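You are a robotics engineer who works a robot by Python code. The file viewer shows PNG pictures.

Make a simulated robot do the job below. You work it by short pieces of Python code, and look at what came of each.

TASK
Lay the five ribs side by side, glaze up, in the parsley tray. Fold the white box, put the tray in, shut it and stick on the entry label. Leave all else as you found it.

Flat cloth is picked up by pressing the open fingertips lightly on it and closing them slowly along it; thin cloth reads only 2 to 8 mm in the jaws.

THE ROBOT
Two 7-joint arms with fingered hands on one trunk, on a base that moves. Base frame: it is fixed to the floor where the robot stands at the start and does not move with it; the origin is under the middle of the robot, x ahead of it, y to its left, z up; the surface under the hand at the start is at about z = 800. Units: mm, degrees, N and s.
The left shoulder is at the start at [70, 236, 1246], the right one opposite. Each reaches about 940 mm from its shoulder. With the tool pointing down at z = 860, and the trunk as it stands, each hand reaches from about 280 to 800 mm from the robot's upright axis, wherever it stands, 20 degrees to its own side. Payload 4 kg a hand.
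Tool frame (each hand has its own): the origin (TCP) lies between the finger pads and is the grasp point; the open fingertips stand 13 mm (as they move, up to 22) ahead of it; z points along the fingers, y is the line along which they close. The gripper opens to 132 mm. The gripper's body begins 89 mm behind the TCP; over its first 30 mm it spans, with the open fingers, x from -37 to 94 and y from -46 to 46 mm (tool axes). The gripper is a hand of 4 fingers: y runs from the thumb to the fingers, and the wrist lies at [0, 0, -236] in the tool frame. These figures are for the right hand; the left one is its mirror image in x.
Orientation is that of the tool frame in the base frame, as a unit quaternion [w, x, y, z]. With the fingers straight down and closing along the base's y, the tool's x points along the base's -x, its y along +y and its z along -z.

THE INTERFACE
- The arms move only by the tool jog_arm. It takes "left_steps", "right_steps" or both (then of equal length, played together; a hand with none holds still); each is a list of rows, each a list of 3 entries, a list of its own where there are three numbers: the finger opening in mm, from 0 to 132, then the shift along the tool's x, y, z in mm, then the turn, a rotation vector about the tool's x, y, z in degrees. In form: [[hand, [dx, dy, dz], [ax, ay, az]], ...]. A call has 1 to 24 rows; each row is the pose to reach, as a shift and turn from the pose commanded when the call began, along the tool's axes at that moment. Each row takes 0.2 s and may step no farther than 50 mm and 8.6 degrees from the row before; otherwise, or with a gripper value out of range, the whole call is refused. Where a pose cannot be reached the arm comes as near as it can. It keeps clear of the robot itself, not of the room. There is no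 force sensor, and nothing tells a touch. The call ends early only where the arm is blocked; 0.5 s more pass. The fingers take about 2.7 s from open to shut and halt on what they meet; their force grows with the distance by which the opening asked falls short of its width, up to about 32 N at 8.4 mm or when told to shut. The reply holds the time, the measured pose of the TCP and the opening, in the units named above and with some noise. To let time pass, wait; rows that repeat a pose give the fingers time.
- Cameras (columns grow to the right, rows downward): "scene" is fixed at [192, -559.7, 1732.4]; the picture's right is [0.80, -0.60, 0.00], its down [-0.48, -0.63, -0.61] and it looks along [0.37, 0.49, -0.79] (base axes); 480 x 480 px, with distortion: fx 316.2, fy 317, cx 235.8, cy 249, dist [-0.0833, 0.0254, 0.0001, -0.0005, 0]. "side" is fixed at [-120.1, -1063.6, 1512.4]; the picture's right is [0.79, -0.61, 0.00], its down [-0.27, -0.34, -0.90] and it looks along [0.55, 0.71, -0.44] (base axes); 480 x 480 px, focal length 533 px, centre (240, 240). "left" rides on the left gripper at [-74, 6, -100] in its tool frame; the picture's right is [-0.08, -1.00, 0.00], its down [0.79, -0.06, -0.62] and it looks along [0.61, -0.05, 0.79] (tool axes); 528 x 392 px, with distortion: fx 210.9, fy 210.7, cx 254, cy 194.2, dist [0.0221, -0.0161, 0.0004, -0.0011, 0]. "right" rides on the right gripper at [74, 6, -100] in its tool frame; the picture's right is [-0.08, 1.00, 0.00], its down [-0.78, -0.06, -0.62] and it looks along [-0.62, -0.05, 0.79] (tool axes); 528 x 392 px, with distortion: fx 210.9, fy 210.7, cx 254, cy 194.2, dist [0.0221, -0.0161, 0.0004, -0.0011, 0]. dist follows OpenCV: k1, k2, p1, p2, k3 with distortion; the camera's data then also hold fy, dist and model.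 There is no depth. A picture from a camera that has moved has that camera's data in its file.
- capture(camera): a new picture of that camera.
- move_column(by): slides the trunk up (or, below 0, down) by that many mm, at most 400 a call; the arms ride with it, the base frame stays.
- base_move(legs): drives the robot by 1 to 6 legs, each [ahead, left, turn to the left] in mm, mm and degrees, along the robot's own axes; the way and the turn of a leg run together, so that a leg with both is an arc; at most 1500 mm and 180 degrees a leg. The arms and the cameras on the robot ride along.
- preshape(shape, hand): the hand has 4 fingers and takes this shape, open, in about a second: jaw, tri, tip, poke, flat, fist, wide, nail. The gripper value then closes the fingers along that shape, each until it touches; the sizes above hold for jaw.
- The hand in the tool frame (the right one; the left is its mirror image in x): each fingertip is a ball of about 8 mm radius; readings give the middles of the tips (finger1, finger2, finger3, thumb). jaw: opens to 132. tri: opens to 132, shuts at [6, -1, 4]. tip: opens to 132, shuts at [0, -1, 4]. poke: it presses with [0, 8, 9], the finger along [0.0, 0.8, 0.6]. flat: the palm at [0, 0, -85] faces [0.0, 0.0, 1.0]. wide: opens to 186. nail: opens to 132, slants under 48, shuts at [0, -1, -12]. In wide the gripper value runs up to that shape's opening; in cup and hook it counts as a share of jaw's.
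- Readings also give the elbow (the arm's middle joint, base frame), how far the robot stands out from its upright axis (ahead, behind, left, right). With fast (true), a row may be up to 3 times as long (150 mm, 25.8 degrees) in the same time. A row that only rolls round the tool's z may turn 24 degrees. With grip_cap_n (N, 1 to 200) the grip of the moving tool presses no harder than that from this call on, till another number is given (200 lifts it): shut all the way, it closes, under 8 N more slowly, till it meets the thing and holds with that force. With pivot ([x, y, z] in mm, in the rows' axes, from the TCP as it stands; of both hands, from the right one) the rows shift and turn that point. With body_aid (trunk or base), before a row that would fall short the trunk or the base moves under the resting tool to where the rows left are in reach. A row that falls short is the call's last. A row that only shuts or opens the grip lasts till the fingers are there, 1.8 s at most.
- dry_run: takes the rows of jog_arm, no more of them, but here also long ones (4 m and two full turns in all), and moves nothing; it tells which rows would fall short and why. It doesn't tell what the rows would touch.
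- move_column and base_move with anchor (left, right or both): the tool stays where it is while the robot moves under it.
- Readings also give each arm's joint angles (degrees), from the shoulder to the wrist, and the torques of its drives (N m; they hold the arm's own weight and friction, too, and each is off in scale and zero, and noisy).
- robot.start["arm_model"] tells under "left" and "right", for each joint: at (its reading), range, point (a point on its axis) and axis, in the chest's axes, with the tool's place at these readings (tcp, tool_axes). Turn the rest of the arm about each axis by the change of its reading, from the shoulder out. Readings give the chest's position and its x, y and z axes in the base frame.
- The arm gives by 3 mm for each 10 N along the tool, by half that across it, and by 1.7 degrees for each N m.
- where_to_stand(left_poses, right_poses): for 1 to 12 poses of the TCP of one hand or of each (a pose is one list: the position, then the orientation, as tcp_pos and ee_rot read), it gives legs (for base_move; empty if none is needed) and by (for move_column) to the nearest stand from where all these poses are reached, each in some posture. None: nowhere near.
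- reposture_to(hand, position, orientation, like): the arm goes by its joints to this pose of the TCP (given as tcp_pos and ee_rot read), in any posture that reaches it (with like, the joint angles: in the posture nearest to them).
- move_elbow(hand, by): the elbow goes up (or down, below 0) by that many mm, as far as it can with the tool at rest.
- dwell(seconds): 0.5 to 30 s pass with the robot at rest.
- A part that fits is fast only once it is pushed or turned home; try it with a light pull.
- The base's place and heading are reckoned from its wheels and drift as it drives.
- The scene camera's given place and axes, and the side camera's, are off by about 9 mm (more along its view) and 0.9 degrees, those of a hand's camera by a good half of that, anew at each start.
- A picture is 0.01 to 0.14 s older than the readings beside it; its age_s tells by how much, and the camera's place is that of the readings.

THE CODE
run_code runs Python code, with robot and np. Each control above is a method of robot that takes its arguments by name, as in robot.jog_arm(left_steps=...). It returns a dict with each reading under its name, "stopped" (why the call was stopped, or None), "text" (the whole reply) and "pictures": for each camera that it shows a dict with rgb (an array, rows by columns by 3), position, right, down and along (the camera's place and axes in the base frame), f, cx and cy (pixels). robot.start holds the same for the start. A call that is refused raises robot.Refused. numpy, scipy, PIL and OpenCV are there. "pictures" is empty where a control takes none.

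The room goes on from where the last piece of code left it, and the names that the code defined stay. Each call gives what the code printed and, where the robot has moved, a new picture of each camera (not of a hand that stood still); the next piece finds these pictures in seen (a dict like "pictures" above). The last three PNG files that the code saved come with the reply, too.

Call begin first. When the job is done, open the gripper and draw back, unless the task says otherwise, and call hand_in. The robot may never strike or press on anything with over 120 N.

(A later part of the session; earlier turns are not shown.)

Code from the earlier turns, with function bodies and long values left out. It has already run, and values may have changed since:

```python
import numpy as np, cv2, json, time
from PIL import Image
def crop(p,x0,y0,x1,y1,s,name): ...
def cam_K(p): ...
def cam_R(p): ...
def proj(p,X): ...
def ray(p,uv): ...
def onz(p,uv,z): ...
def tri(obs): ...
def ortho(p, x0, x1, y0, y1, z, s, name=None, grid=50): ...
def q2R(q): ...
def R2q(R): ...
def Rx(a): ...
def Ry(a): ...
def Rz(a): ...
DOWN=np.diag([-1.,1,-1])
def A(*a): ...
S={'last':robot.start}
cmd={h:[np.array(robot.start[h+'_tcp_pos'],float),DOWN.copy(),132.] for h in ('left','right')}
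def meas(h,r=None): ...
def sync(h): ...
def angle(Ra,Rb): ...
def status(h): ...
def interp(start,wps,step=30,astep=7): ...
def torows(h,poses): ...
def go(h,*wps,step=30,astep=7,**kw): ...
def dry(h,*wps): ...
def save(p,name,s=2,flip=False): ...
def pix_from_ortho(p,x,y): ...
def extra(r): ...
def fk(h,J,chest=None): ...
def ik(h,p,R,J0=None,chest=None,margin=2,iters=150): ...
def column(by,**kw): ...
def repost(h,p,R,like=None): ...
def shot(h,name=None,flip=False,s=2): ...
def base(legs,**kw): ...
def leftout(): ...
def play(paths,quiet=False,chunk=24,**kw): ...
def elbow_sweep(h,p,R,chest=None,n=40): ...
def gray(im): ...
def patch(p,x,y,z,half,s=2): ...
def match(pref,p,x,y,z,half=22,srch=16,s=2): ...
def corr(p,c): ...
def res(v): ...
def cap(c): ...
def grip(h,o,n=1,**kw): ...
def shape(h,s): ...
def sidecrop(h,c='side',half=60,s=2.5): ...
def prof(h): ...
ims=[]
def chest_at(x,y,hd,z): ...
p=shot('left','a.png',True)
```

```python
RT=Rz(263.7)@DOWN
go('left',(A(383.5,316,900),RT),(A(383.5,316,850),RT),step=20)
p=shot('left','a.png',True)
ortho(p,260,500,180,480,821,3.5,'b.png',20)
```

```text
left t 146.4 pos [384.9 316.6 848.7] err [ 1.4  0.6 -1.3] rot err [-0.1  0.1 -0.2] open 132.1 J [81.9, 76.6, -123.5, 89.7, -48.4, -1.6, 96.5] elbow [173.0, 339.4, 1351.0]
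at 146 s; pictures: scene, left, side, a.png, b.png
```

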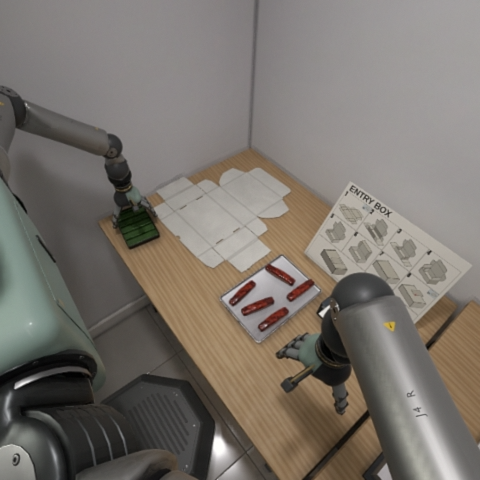

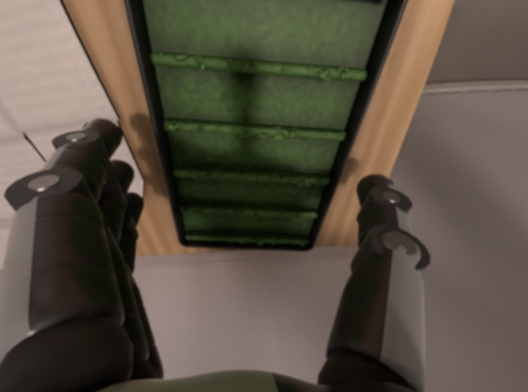

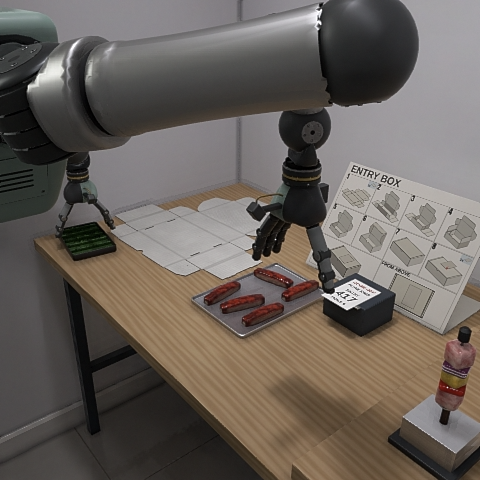

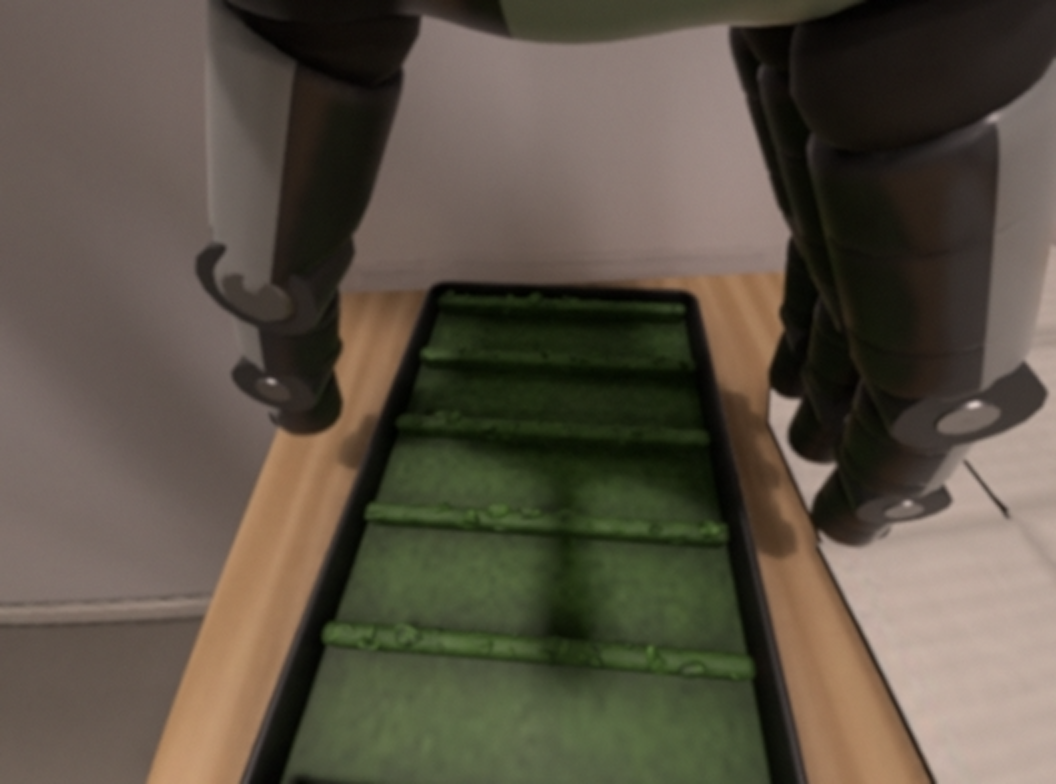

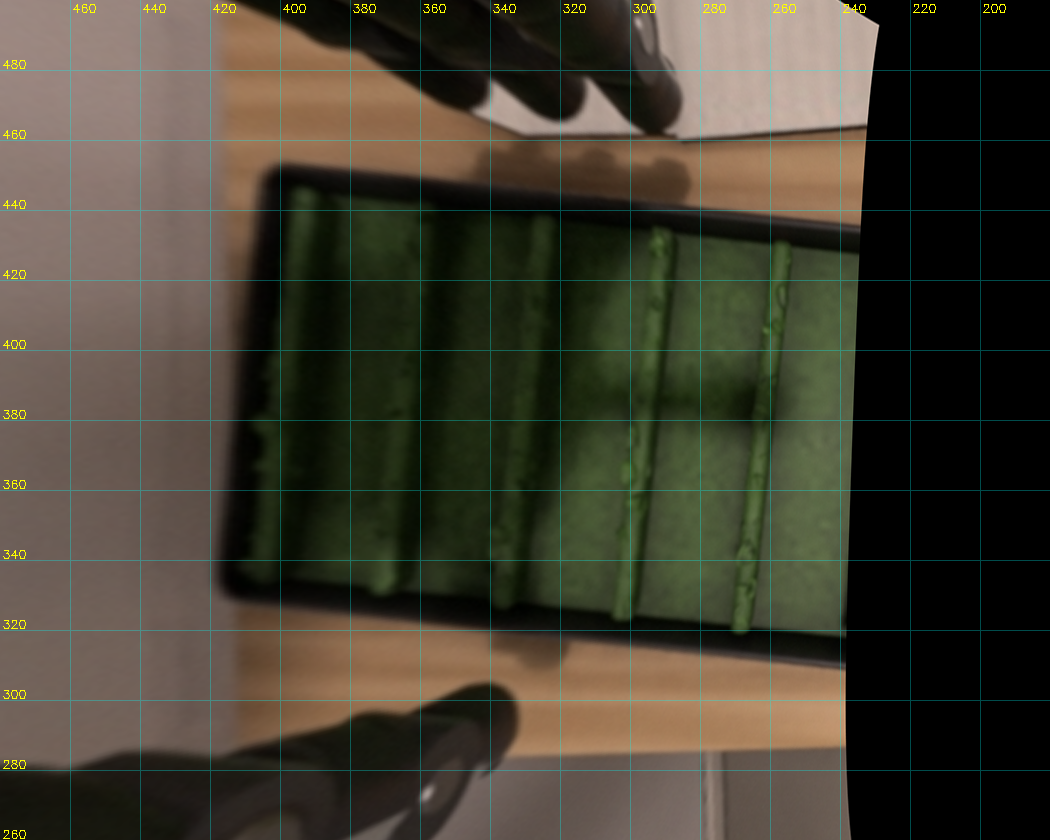

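```python
go('left',(A(381.5,315.5,818),RT),step=8)
r=grip('left',100,4,grip_cap_n=12); print(r['left_opening'],r['left_fingertips']); status('left')
go('left',(A(381.5,315.5,860),RT),step=10); print(S['last']['left_fingertips'])
p=shot('left','a.png',True)
```

```text
left t 147.8 pos [382.7 316.1 817.3] err [ 1.2  0.6 -0.7] rot err [-0.1 -0.1 -0.2] open 132.1 J [76.7, 73.2, -123.9, 85.9, -43.0, -0.8, 97.0] elbow [186.4, 333.0, 1338.7]
124.6 [[-22.4, 67.0, 4.4], [-0.7, 66.9, 3.9], [22.7, 66.8, 5.4], [-0.1, -72.8, 4.6]]
left t 149.4 pos [383.2 316.1 817.7] err [ 1.7  0.6 -0.3] rot err [-0.1 -0.1 -0.2] open 124.6 J [76.8, 73.2, -123.9, 85.9, -43.1, -0.8, 97.0] elbow [186.4, 333.0, 1338.7]
left t 150.8 pos [383.6 315.6 859.6] err [ 2.1  0.1 -0.4] rot err [-0.2 -0.2 -0.2] open 124.6 J [81.8, 78.5, -121.1, 91.6, -50.6, -2.6, 96.1] elbow [162.4, 345.7, 1355.2]
[[-22.4, 67.0, 4.4], [-0.7, 66.9, 3.9], [22.7, 66.8, 5.4], [-0.1, -72.8, 4.6]]
at 151 s; pictures: scene, left, side, a.png
```

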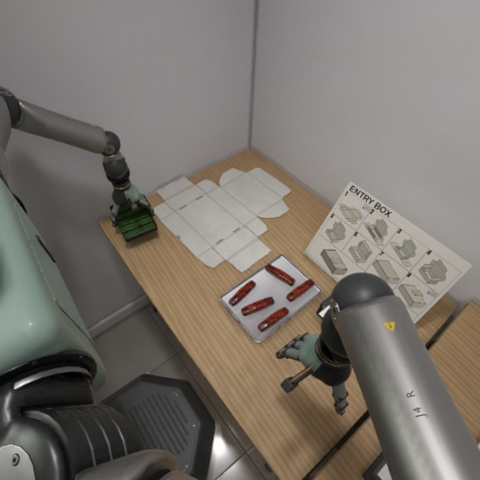

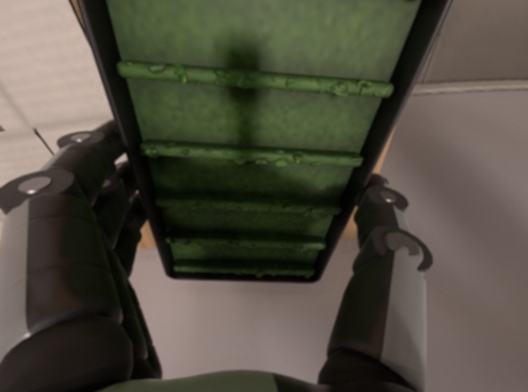

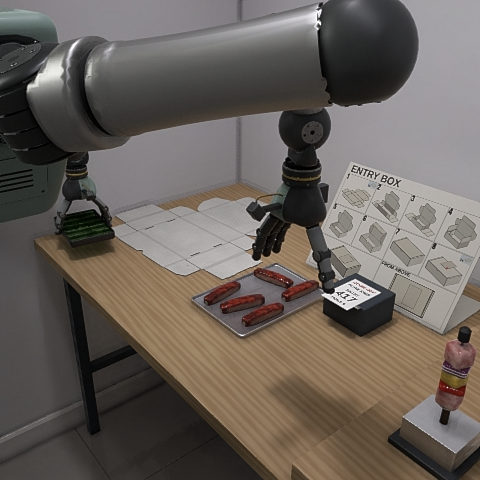

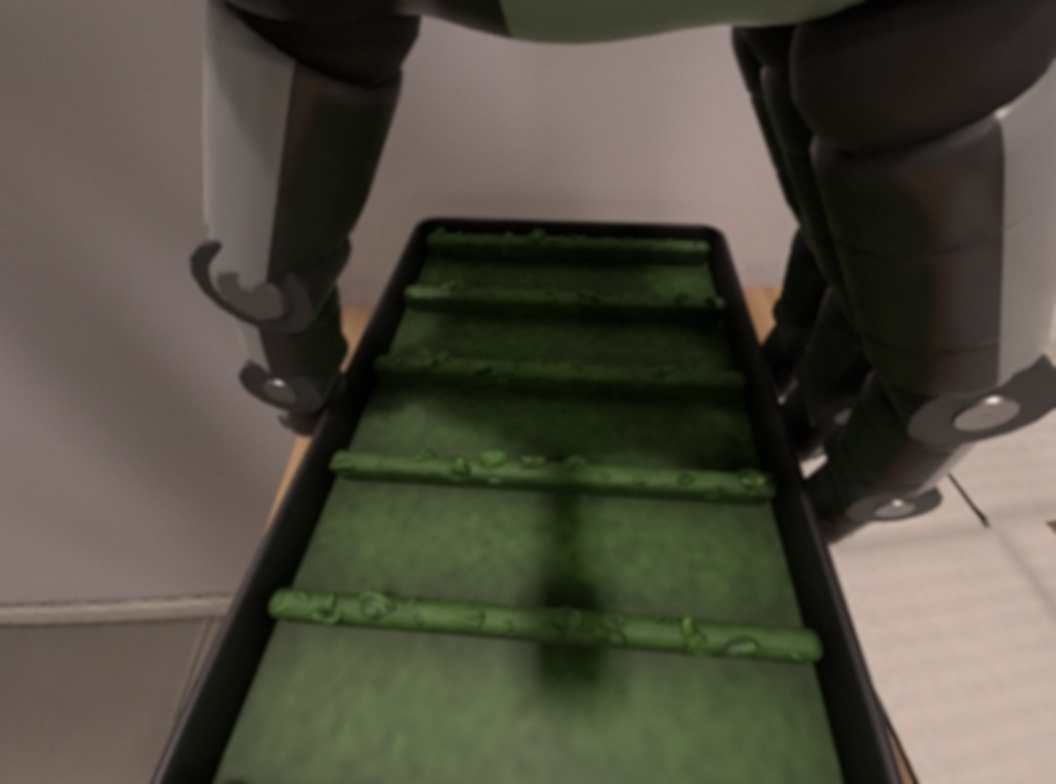

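```python
go('right',(A(420,-570,1130),DOWN))
RT=Rz(270)@DOWN
go('left',(A(375,200,870),RT),(A(372,-320,870),RT),step=25)
go('left',(A(372,-320,830),RT),(A(372,-320,817),RT),step=7)
r=grip('left',132,3); print(r['left_opening'],r['left_fingertips'])
go('left',(A(372,-320,840),RT),step=8); go('left',(A(372,-330,930),RT))
p=shot('left','a.png',True)
ortho(p,280,480,-450,-200,822,4,'b.png',20)
```

```text
right t 152.0 pos [ 420.4 -568.9 1128.9] err [ 0.4  1.1 -1.1] rot err [0.2 0.2 0. ] open 131.9 J [129.0, 65.2, -125.8, 124.7, -81.4, 13.0, 55.6] elbow [214.6, -769.5, 1477.4]
NOTE ['left hand out of reach, approached as far as the arm can: row 2 (row 2: joint 5, 7 at its end (1 is at the shoulder); short by 13.0 mm and 1.0 degrees)']
STOPPED None
left t 161.1 pos [ 372.2 -206.6  868.4] err [  0.2 113.4  -1.6] rot err [-0.5  0.2 -0.5] open 122.9 J [60.8, 16.4, -93.3, 101.3, -83.3, -29.7, 173.2] elbow [368.5, 75.9, 1215.1]
Traceback (most recent call last):
  File "code26", line 4, in <module>
    go('left',(A(375,200,870),RT),(A(372,-320,870),RT),step=25)
    ~~^^^^^^^^^^^^^^^^^^^^^^^^^^^^^^^^^^^^^^^^^^^^^^^^^^^^^^^^^
  File "code3", line 47, in go
    def go(h,*wps,step=30,astep=7,**kw): return play({h:interp(cmd[h],wps,step,astep)},**kw)
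                                                ~~~~^^^^^^^^^^^^^^^^^^^^^^^^^^^^^^^^^^^^^^^^
  File "code11", line 30, in play
    raise RuntimeError('stopped')
RuntimeError: stopped
at 161 s; pictures: scene, right, left, side
```

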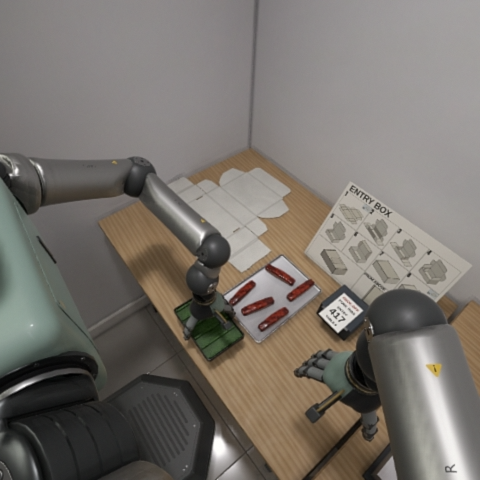

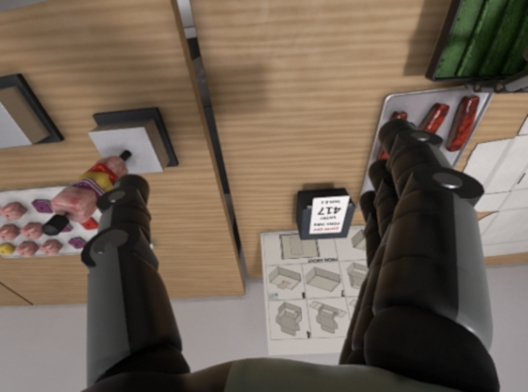

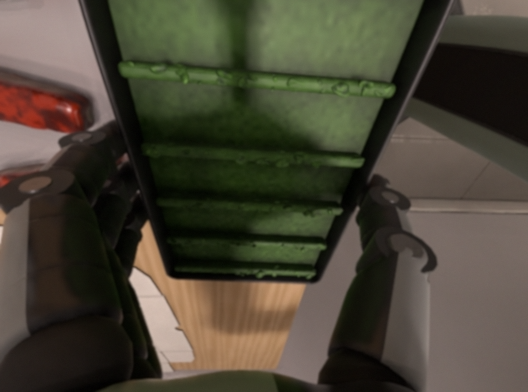

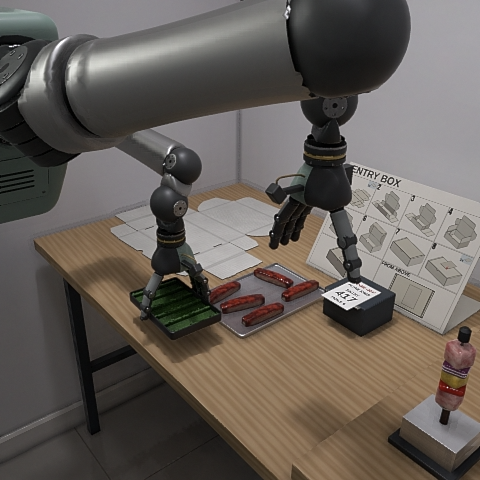

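```python
go('left',(A(385,-190,885),Rz(260)@DOWN),(A(385,-190,885),Rz(180)@DOWN),(A(385,-190,885),Rz(90)@DOWN))
RT=Rz(90)@DOWN
go('left',(A(372,-320,870),RT),step=25)
go('left',(A(372,-320,830),RT),(A(372,-320,817.5),RT),step=7)
r=grip('left',132,3); print(r['left_opening'],r['left_fingertips'])
go('left',(A(372,-320,840),RT),step=8); go('left',(A(372,-310,930),RT))
p=shot('left','a.png',True)
ortho(p,280,480,-450,-200,822,4,'b.png',20)
```

```text
left t 167.3 pos [ 387.4 -189.9  885.5] err [2.4 0.1 0.5] rot err [0.  0.  0.2] open 122.9 J [89.0, 9.2, -125.7, 107.1, -55.6, -11.1, 4.9] elbow [416.7, 38.4, 1363.6]
left t 169.0 pos [ 374.2 -320.   870.8] err [2.2 0.  0.8] rot err [ 0.2 -0.   0.3] open 124.3 J [83.3, -10.1, -121.0, 89.4, -60.2, -6.4, 9.9] elbow [405.9, -77.5, 1331.2]
left t 170.9 pos [ 373.9 -319.7  818.1] err [1.9 0.3 0.6] rot err [0.  0.  0.3] open 125.6 J [73.5, -9.4, -119.9, 80.8, -60.8, -12.0, 1.6] elbow [388.3, -75.3, 1272.6]
127.3 [[-22.9, 69.2, 6.0], [-0.5, 69.1, 6.2], [23.0, 69.0, 6.5], [0.3, -75.5, 3.2]]
left t 173.7 pos [ 373.3 -320.6  840.1] err [ 1.3 -0.6  0.1] rot err [ 0.2 -0.   0.4] open 131.0 J [75.7, -8.6, -117.9, 84.1, -63.1, -11.7, 3.7] elbow [394.2, -72.9, 1288.8]
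left t 174.9 pos [ 374.3 -309.9  933.5] err [2.3 0.1 3.5] rot err [-0.  -0.2 -0.2] open 131.0 J [84.4, -4.0, -109.7, 97.2, -71.4, -8.2, 10.6] elbow [413.1, -44.3, 1339.7]
at 175 s; pictures: scene, left, side, a.png, b.png
```

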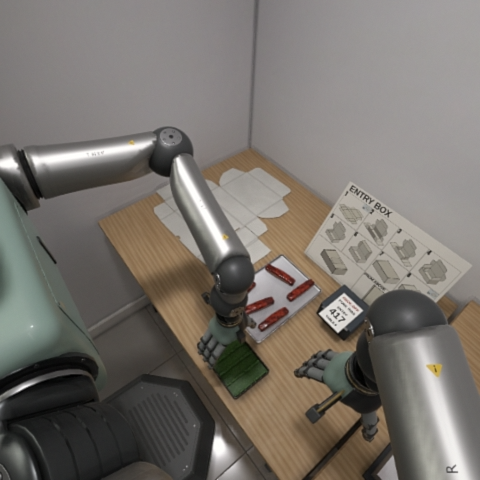

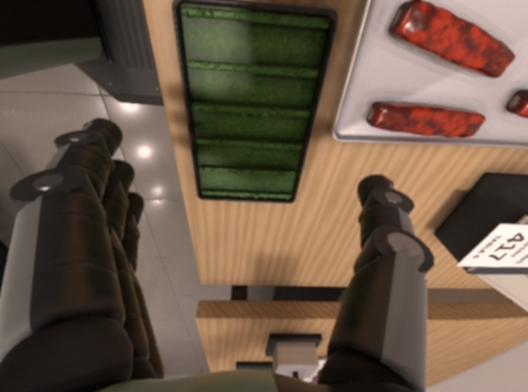

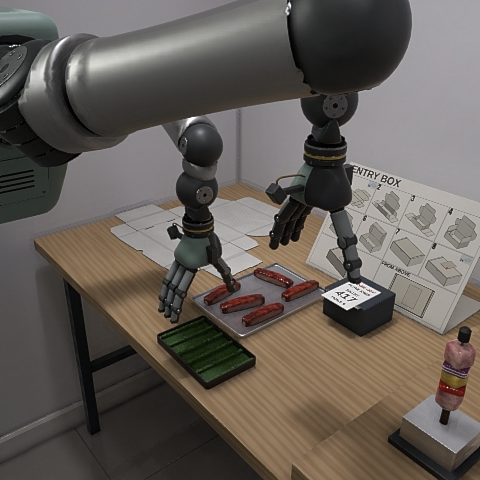

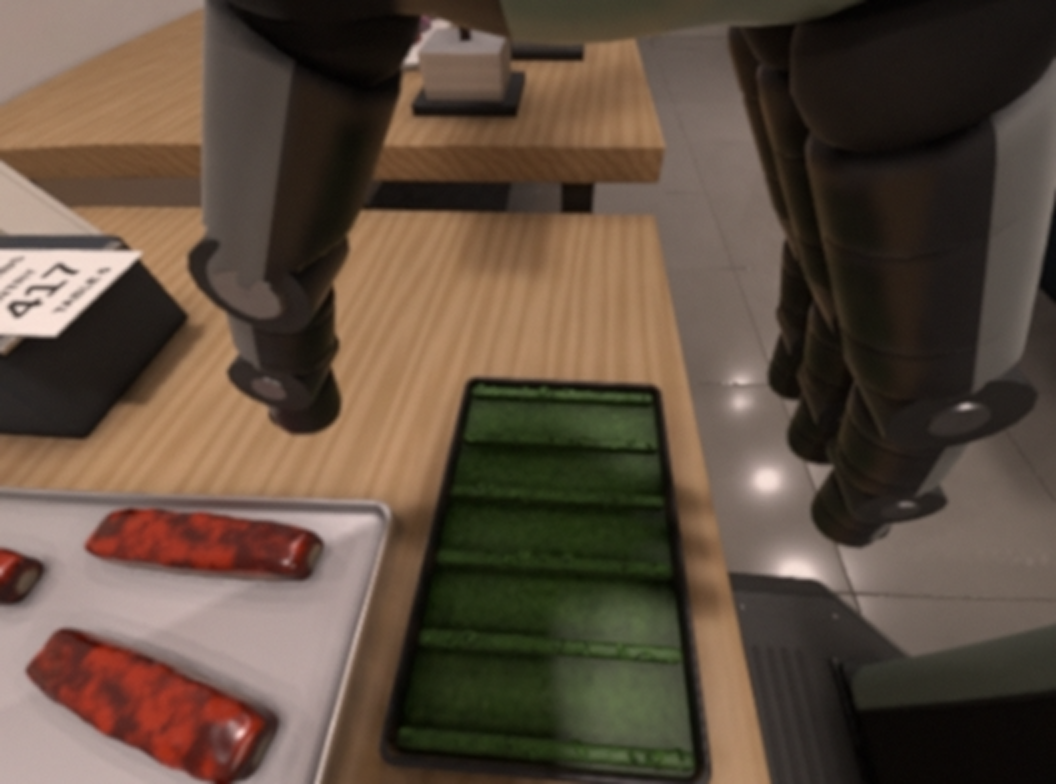

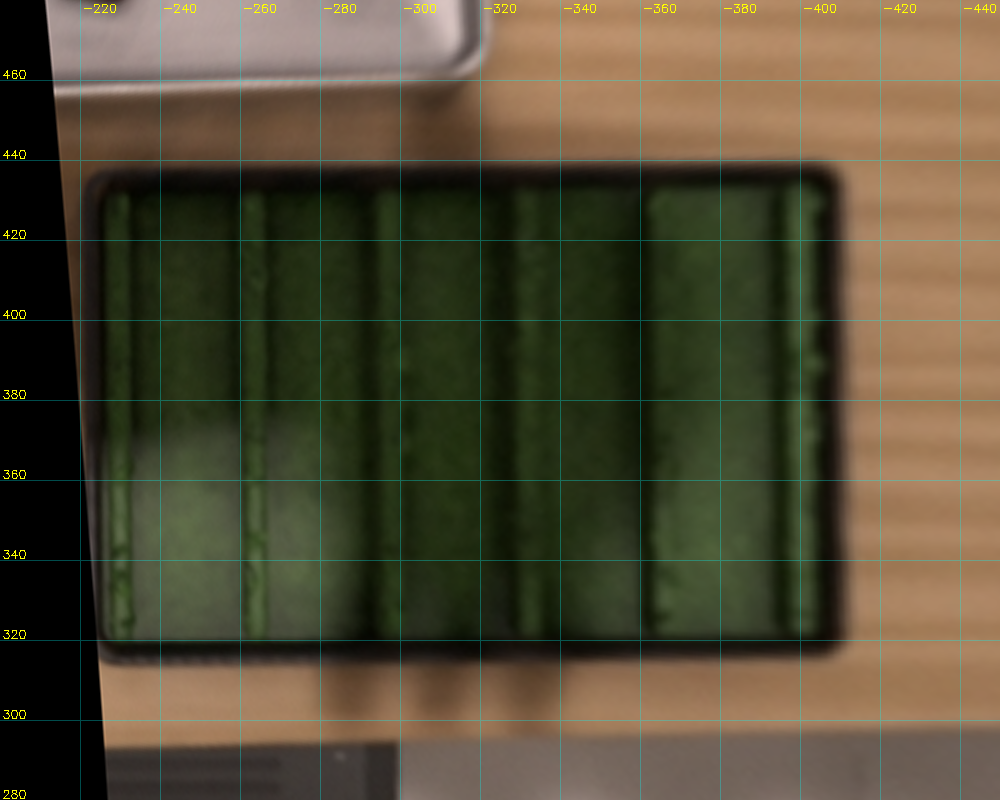

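```python
go('left',(A(400,-200,1050),Rz(100)@DOWN),(A(470,150,1120),Rz(160)@DOWN))
go('right',(A(450,-420,1100),DOWN))
column(-90)
go('right',(A(560,-250,960),Ry(12)@DOWN))
p=shot('right','a.png',True)
def redblobs(p,x0,x1,y0,y1,z,name=None,s=2):
    im=ortho(p,x0,x1,y0,y1,z,s,None,0); f=im.astype(float)+3
    m=((f[...,0]/f[...,1]>1.75)).astype(np.uint8)
    m=cv2.morphologyEx(m,cv2.MORPH_CLOSE,np.ones((7,7),np.uint8)); m=cv2.morphologyEx(m,cv2.MORPH_OPEN,np.ones((7,7),np.uint8))
    out=[]; im=ortho(p,x0,x1,y0,y1,z,s,None,20)
    for c in cv2.findContours(m,cv2.RETR_EXTERNAL,cv2.CHAIN_APPROX_NONE)[0]:
        if cv2.contourArea(c)<900*s*s: continue
        hull=cv2.convexHull(c); mm=np.zeros_like(m); cv2.fillPoly(mm,[hull],1); rr,cc=np.nonzero(mm)
        P=np.c_[x1-(rr+.5)/s,y1-(cc+.5)/s]; c0=P.mean(0); w,v=np.linalg.eigh(np.cov((P-c0).T)); d=v[:,1]*np.sign(v[0,1]); n=A(-d[1],d[0])
        l=(P-c0)@d; t=(P-c0)@n; c0=c0+d*(l.max()+l.min())/2
        out.append((c0,np.degrees(np.arctan2(d[1],d[0])))); print(c0.round(1),round(out[-1][1],1),'len',np.ptp(l).round(0),'w',np.ptp(t).round(0)); cv2.drawContours(im,[hull],-1,(0,255,0),1)
    if name: Image.fromarray(im).save(name)
    return out
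rb=redblobs(p,440,780,-340,-100,821,'b.png')
```

```text
left t 181.0 pos [ 471.2  149.1 1119.5] err [ 1.2 -0.9 -0.5] rot err [-0.2  0.   0.1] open 131.0 J [123.8, 62.6, -124.9, 111.4, -80.4, 12.3, 25.2] elbow [229.6, 305.8, 1473.0]
right t 183.4 pos [ 449.9 -418.6 1098. ] err [-0.1  1.4 -2. ] rot err [-0.1 -0.1  0. ] open 131.9 J [117.5, 40.1, -119.6, 122.1, -69.7, 11.5, 78.7] elbow [330.7, -667.8, 1501.3]
[] None [3.5, -226.5, 1297.3] [-774.0, 166.0]
right t 186.9 pos [ 559.4 -249.8  959.5] err [-0.6  0.2 -0.5] rot err [-0.2  0.3  0. ] open 131.9 J [103.1, 1.1, -121.6, 67.7, -70.8, 34.7, 65.6] elbow [413.6, -444.4, 1358.0]
[ 536.1 -231.5] -16.8 len 92.0 w 27.0
[ 531.1 -166.7] 9.5 len 109.0 w 27.0
[ 557.3 -297.7] -2.0 len 98.0 w 27.0
[ 676.7 -186.1] -73.9 len 107.0 w 31.0
[ 692.2 -274.6] -0.6 len 111.0 w 24.0
at 187 s; pictures: scene, right, left, side, a.png, b.png
```

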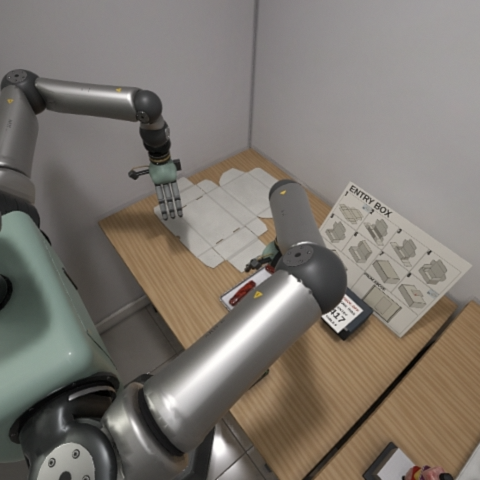

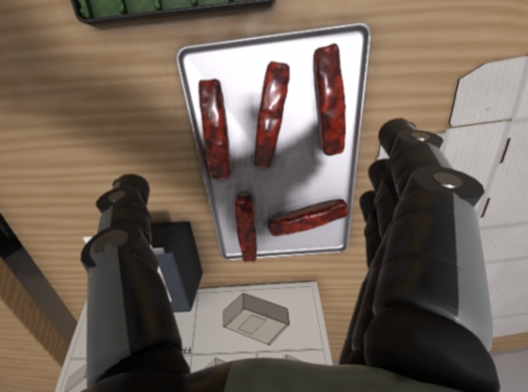

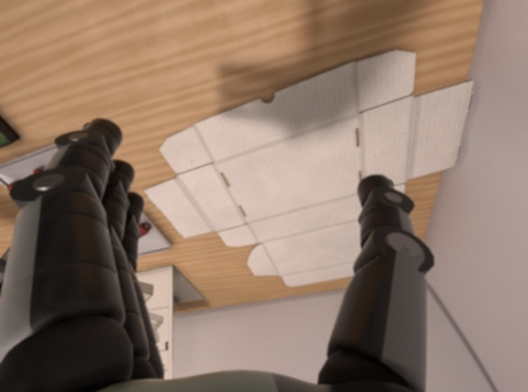

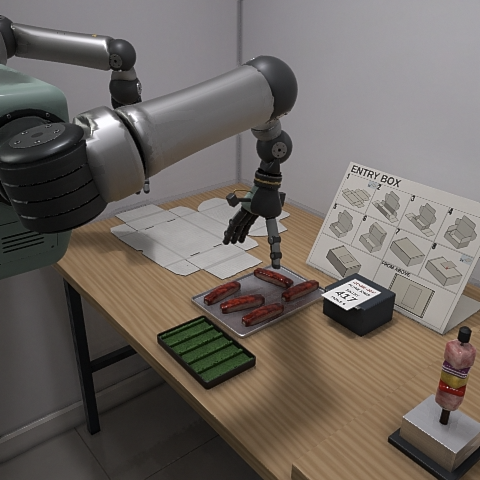

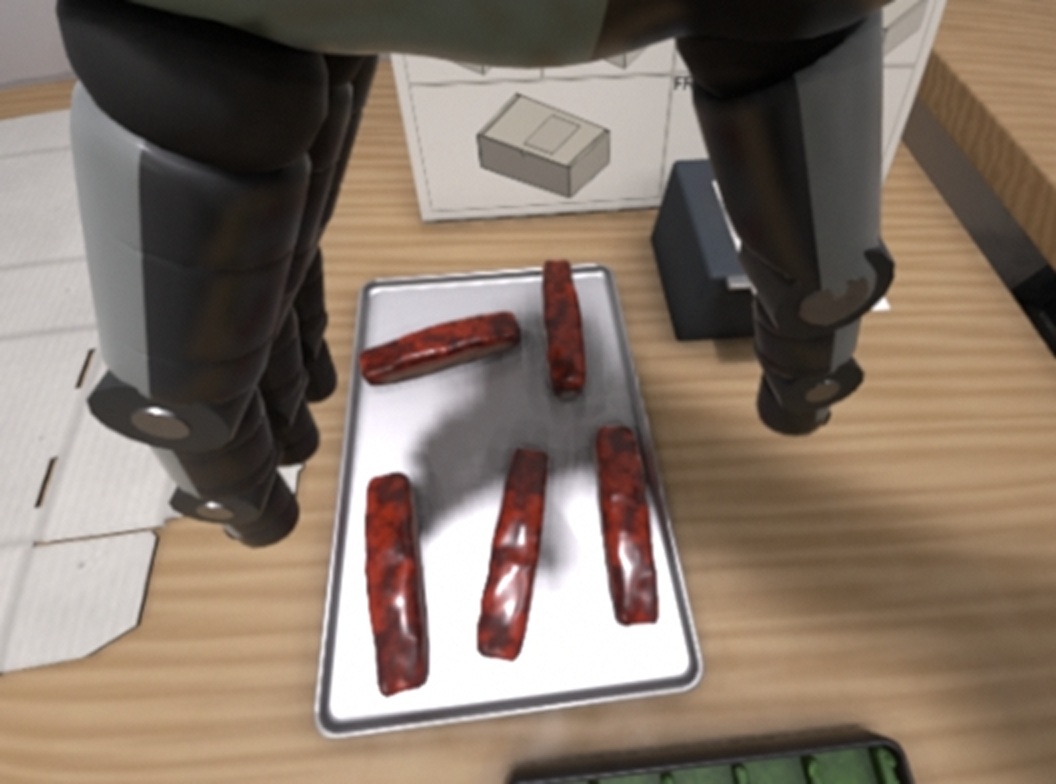

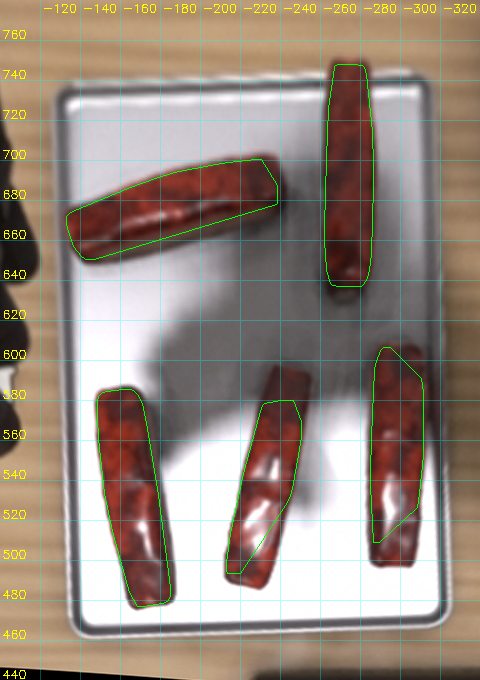

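```python
def wait_grip(h,o,tol=2.5,n=4,**kw):
    for i in range(n):
        r=grip(h,o,2,**kw)
        if abs(r[h+'_opening']-o)<tol: break
    return r
def settle_to(h,p,R,n=2):
    # remove the steady offset between aim and reading
    for i in range(n):
        e=np.array(p)-meas(h)[0]
        if np.abs(e).max()<.9: break
        go(h,(cmd[h][0]+np.clip(e,-4,4),R),quiet=True)
def pick_rib(h,x,y,a,z=820,op=46):
    R=Rz(a)@DOWN
    go(h,(A(x,y,880),R,op),quiet=True); wait_grip(h,op)
    go(h,(A(x,y,845),R),step=15,quiet=True); settle_to(h,A(x,y,845),R)
    go(h,(cmd[h][0]+A(0,0,z-845),R),step=8)
    r=grip(h,0,5,grip_cap_n=8); print(r[h+'_opening'],r[h+'_fingertips'])
    go(h,(cmd[h][0]+A(0,0,16),R),step=6,quiet=True); go(h,(cmd[h][0]+A(0,0,45),R),step=15)
    print(S['last'][h+'_fingertips'])
pick_rib('right',530.5,-167,9.5)
def inhand(h,zt,name,half=75,s=5):
    p=cap(h); c,R=meas(h)
    xs=np.arange(-half,half,1/s); ys=np.arange(-50,50,1/s); Y,X=np.meshgrid(ys,xs,indexing='ij')
    W=c+X[...,None]*R[:,0]+Y[...,None]*R[:,1]+zt*R[:,2]; uv=proj(p,W).astype(np.float32)
    im=cv2.remap(p['rgb'],uv[...,0],uv[...,1],cv2.INTER_CUBIC); ov=im.copy()
    for x in range(-70,71,10): cv2.line(ov,(int((x+half)*s),0),(int((x+half)*s),999),(0,255,255) if x else (255,255,0),1); cv2.putText(im,str(x),(int((x+half)*s),12),0,.4,(255,255,0),1)
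    for y in range(-50,51,10): cv2.line(ov,(0,int((y+50)*s)),(1999,int((y+50)*s)),(0,255,255) if y else (255,255,0),1); cv2.putText(im,str(y),(0,int((y+50)*s)),0,.4,(255,255,0),1)
    Image.fromarray(cv2.addWeighted(ov,.3,im,.7,0)).save(name); return p
p=inhand('right',-2,'b.png')
```

```text
right t 192.3 pos [ 528.8 -165.4  824.2] err [-3.3 -0.3  3.8] rot err [ 0.2 -0.1 -0.1] open 46.7 J [89.5, -7.9, -123.9, 68.4, -57.5, 11.2, 70.5] elbow [412.0, -387.6, 1280.9]
24.0 [[22.9, 18.0, 4.9], [-0.2, 17.6, 4.9], [-23.5, 17.7, 5.3], [0.5, -23.2, 2.4]]
right t 196.3 pos [ 531.2 -166.8  880.7] err [-0.9 -1.7 -0.7] rot err [-0.   0.2 -0.1] open 24.0 J [97.3, -6.0, -121.7, 75.1, -60.0, 15.0, 73.7] elbow [413.7, -400.1, 1322.6]
[[22.9, 18.0, 4.9], [-0.2, 17.6, 4.9], [-23.5, 17.7, 5.3], [0.5, -23.2, 2.4]]
at 196 s; pictures: scene, right, side, b.png
```

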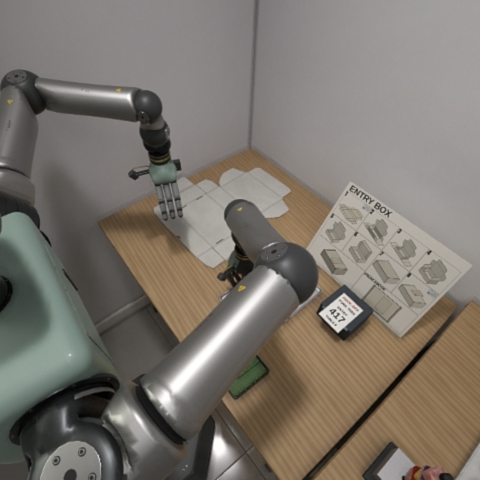

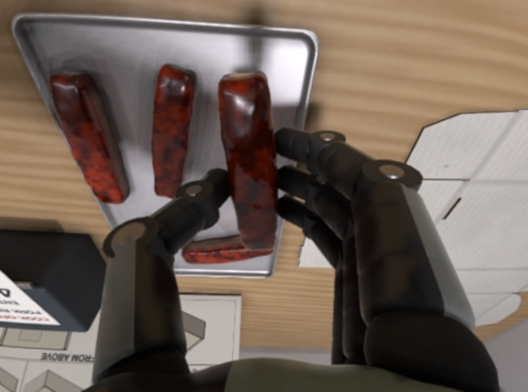

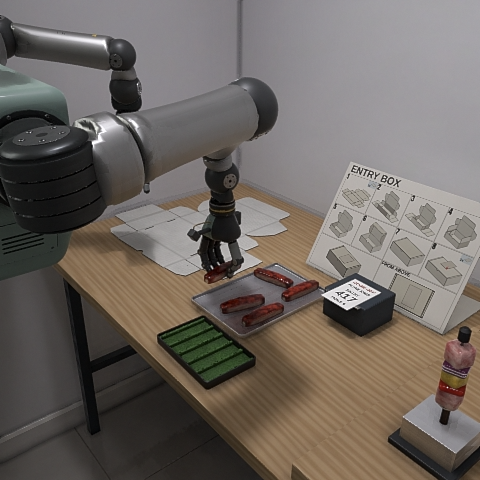

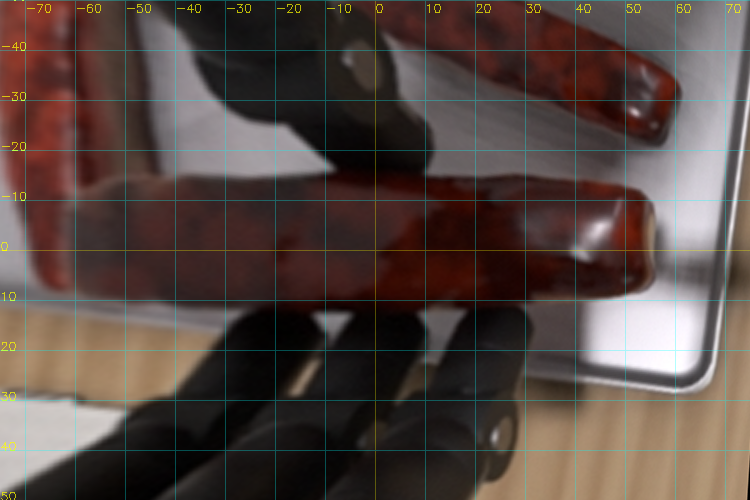

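```python
RL=Rz(0.6)@DOWN
go('right',(A(377,-244,885),RL),step=20); settle_to('right',A(377,-244,885),RL); status('right')
p=shot('right','a.png',True)
ortho(p,280,480,-450,-200,820,4,'b.png',10)
```

```text
right t 198.5 pos [ 375.9 -246.2  884.2] err [-1.1 -2.2 -0.8] rot err [-0.   0.2  0.1] open 24.0 J [98.6, 10.0, -116.9, 117.1, -63.5, -3.6, 103.5] elbow [415.5, -492.5, 1329.3]
right t 199.7 pos [ 376.7 -244.   887.1] err [-2.2 -2.  -0.6] rot err [-0.1  0.3  0.1] open 24.0 J [98.8, 9.8, -116.5, 116.6, -63.7, -2.8, 103.3] elbow [417.4, -495.2, 1329.0]
at 200 s; pictures: scene, right, side, a.png, b.png
```

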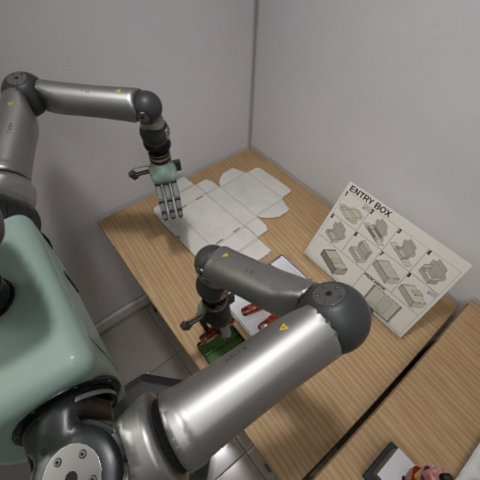

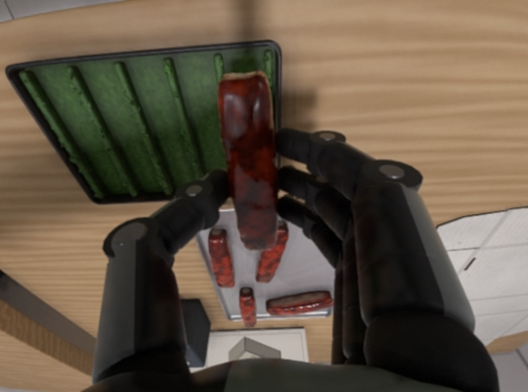

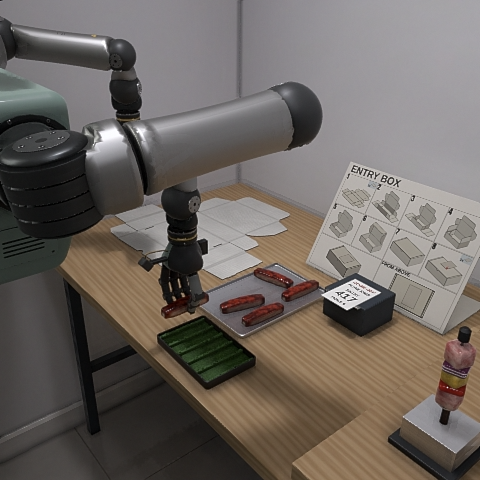

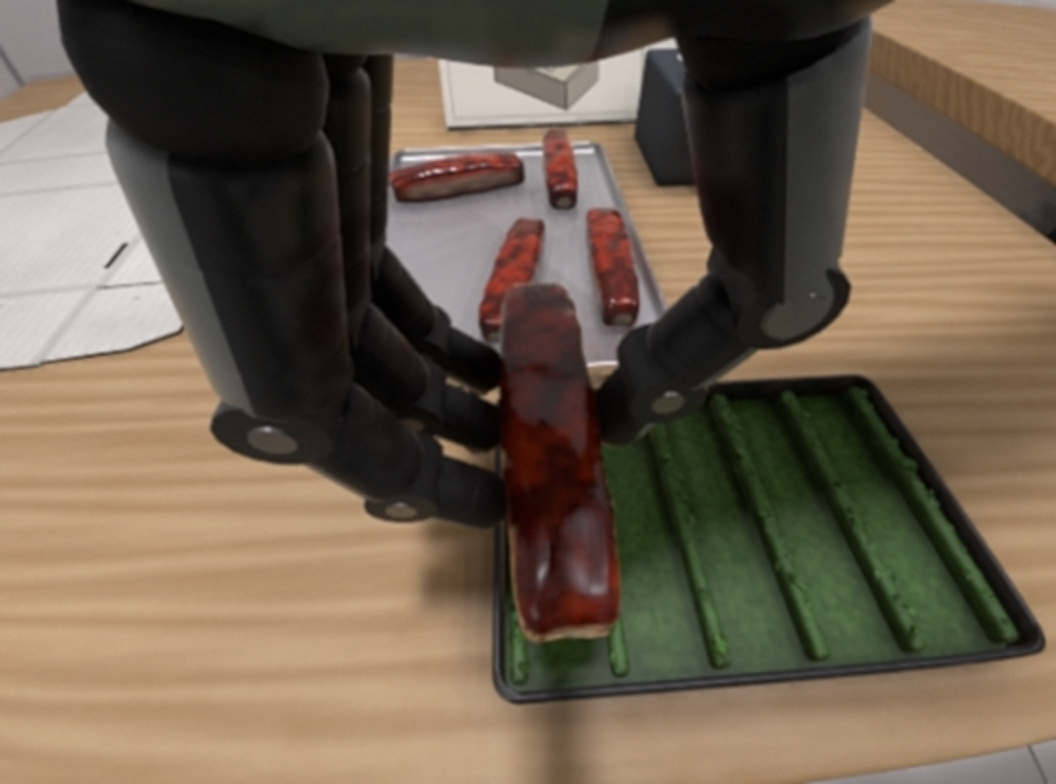

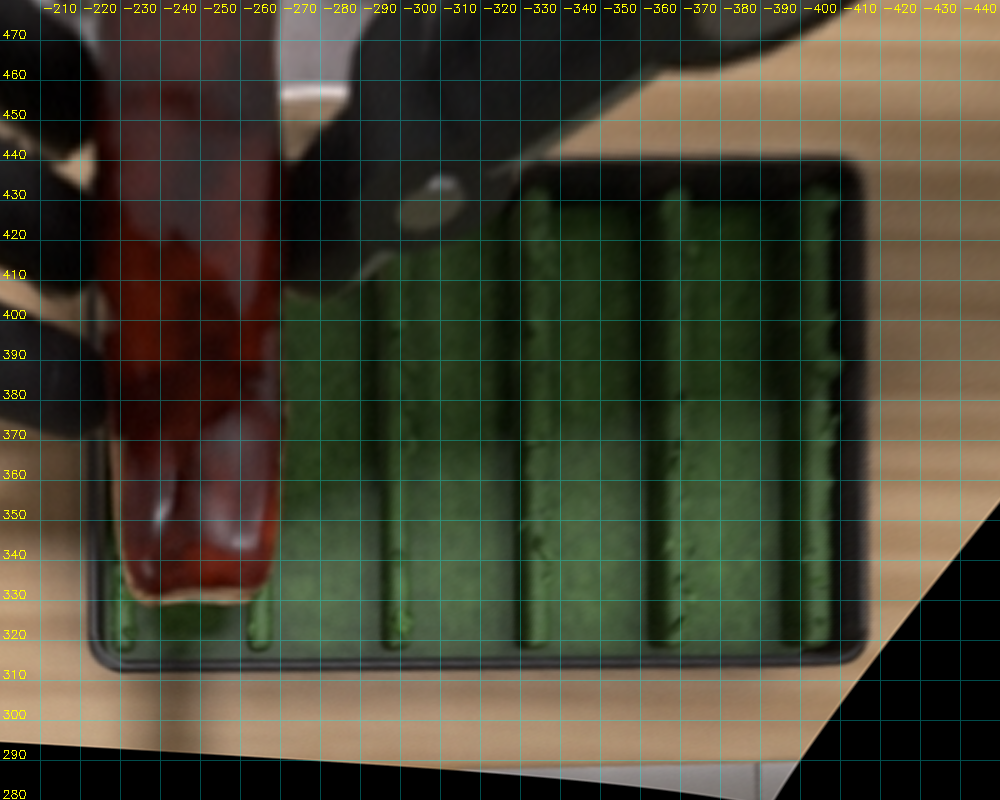

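```python
def dwell(t=.6):
    r=robot.dwell(seconds=t); S['last']=r; return r
def settle_to(h,p,R,n=3,tol=1.0):
    for i in range(n):
        dwell(.5); e=np.array(p)-meas(h)[0]
        if np.abs(e).max()<tol: break
        go(h,(cmd[h][0]+np.clip(e*.8,-4,4),R),quiet=True)
def place_rib(h,x,y,z,a=0.6,op=36):
    R=Rz(a)@DOWN
    go(h,(A(x,y,880),R),step=20,quiet=True); go(h,(A(x,y,z+16),R),step=12,quiet=True); settle_to(h,A(x,y,z+16),R)
    go(h,(cmd[h][0]+A(0,0,-14),R),step=5,quiet=True); settle_to(h,A(x,y,z),R); status(h)
    r=wait_grip(h,op); print(r[h+'_opening'])
    go(h,(cmd[h][0]+A(0,0,20),R),step=7,quiet=True); go(h,(A(x,y,900),R,46),step=20,quiet=True)
place_rib('right',376,-245.7,836)
go('right',(A(400,-300,930),Ry(10)@DOWN,80)); dwell()
p=shot('right','a.png',True)
ortho(p,280,480,-450,-200,825,4,'b.png',10)
```

```text
right t 205.7 pos [ 375.6 -246.   835.1] err [-2.2 -0.9 -0.3] rot err [-0.   0.3  0.1] open 23.4 J [92.6, 8.6, -120.4, 112.0, -61.0, -8.2, 99.8] elbow [420.3, -486.6, 1288.2]
36.1
right t 210.2 pos [ 399.2 -300.3  930.8] err [-0.8 -0.3  0.8] rot err [0.  0.3 0.2] open 78.6 J [103.3, 21.0, -115.5, 114.0, -65.9, 13.3, 90.9] elbow [399.2, -560.4, 1352.9]
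at 211 s; pictures: scene, right, side, a.png, b.png
```

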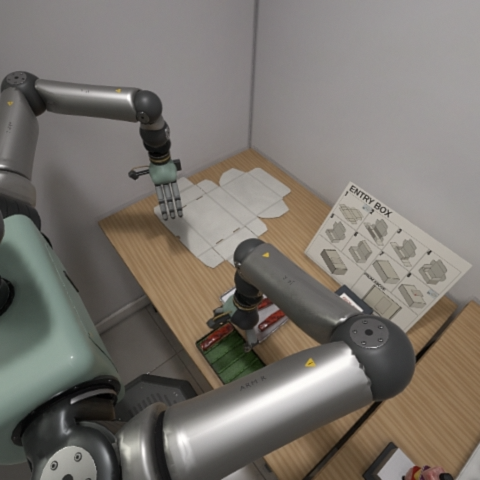

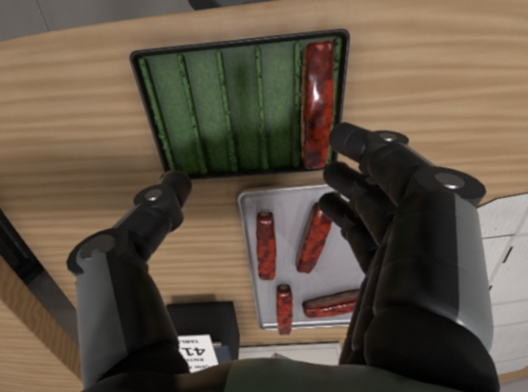

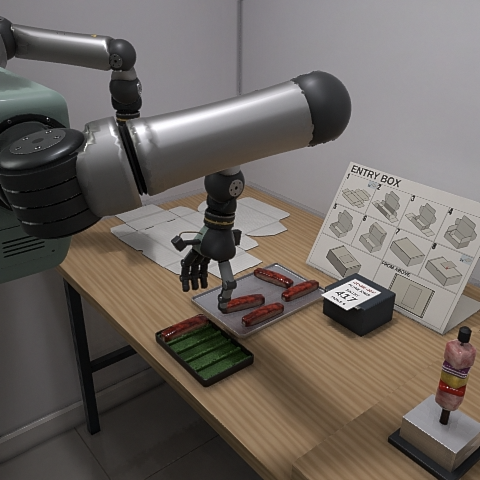

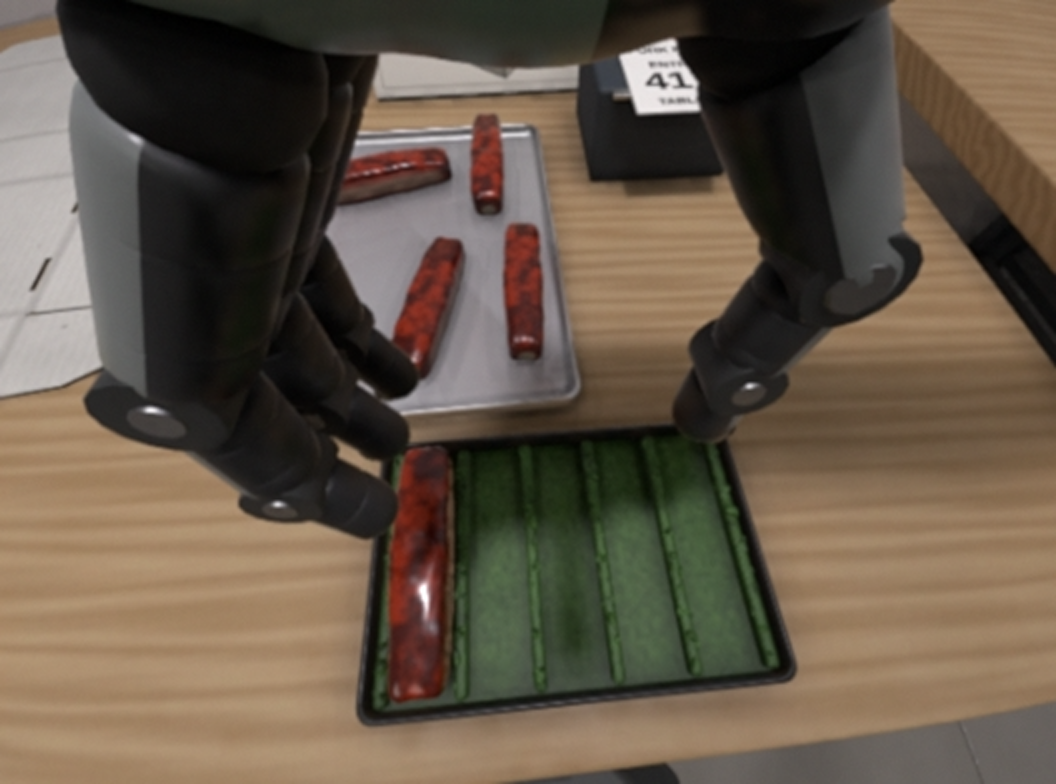

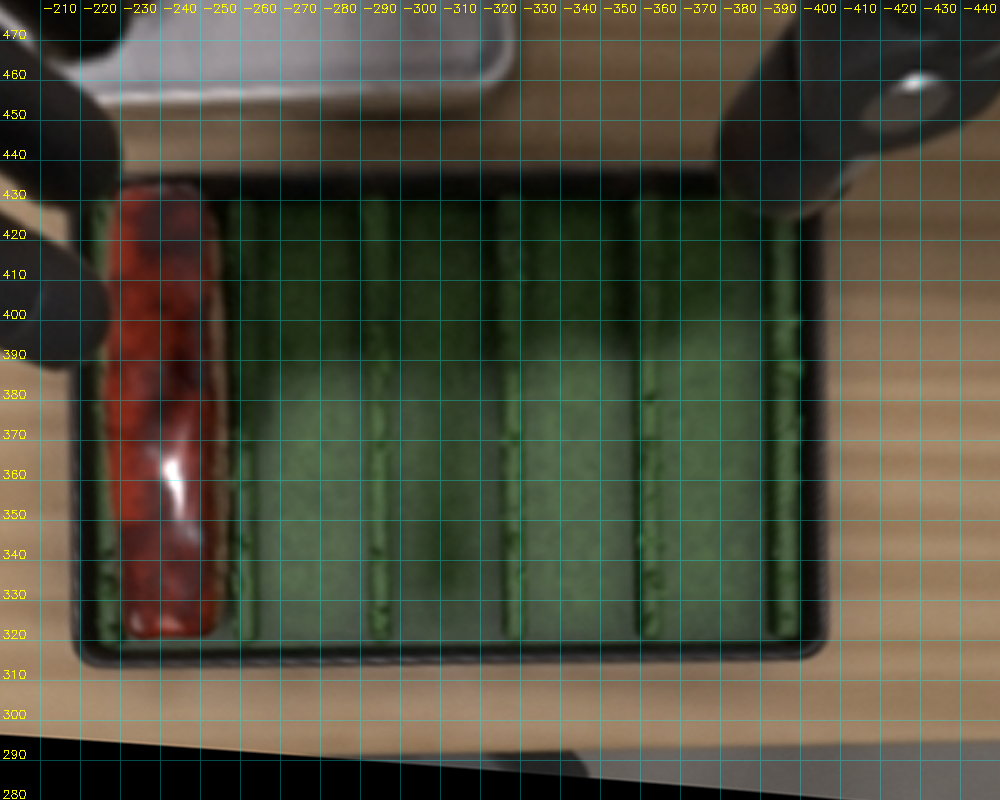

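```python
def pick_rib(h,x,y,a,z=821,op=46):
    R=Rz(a)@DOWN
    go(h,(A(x,y,880),R,op),quiet=True); wait_grip(h,op)
    go(h,(A(x,y,842),R),step=15,quiet=True); settle_to(h,A(x,y,842),R)
    go(h,(cmd[h][0]+A(0,0,z-842),R),step=8,quiet=True); settle_to(h,A(x,y,z),R); status(h)
    r=grip(h,0,5,grip_cap_n=8); print(r[h+'_opening'],r[h+'_fingertips'])
    go(h,(cmd[h][0]+A(0,0,16),R),step=6,quiet=True); go(h,(cmd[h][0]+A(0,0,45),R),step=15,quiet=True)
    dwell(); print(S['last'][h+'_opening'])
pick_rib('right',541,-233,-12.4)
p=inhand('right',-4,'b.png')
```

```text
right t 220.8 pos [ 540.  -232.2  819.7] err [-2.1  0.1 -2.3] rot err [-0.1  0.1  0.1] open 45.9 J [90.8, 2.8, -122.2, 76.8, -58.6, 7.7, 88.5] elbow [419.0, -456.0, 1277.2]
22.7 [[22.7, 18.1, 4.6], [0.1, 19.2, 4.8], [-23.0, 18.9, 5.5], [-0.2, -22.0, 4.7]]
22.9
at 225 s; pictures: scene, right, side, b.png
```

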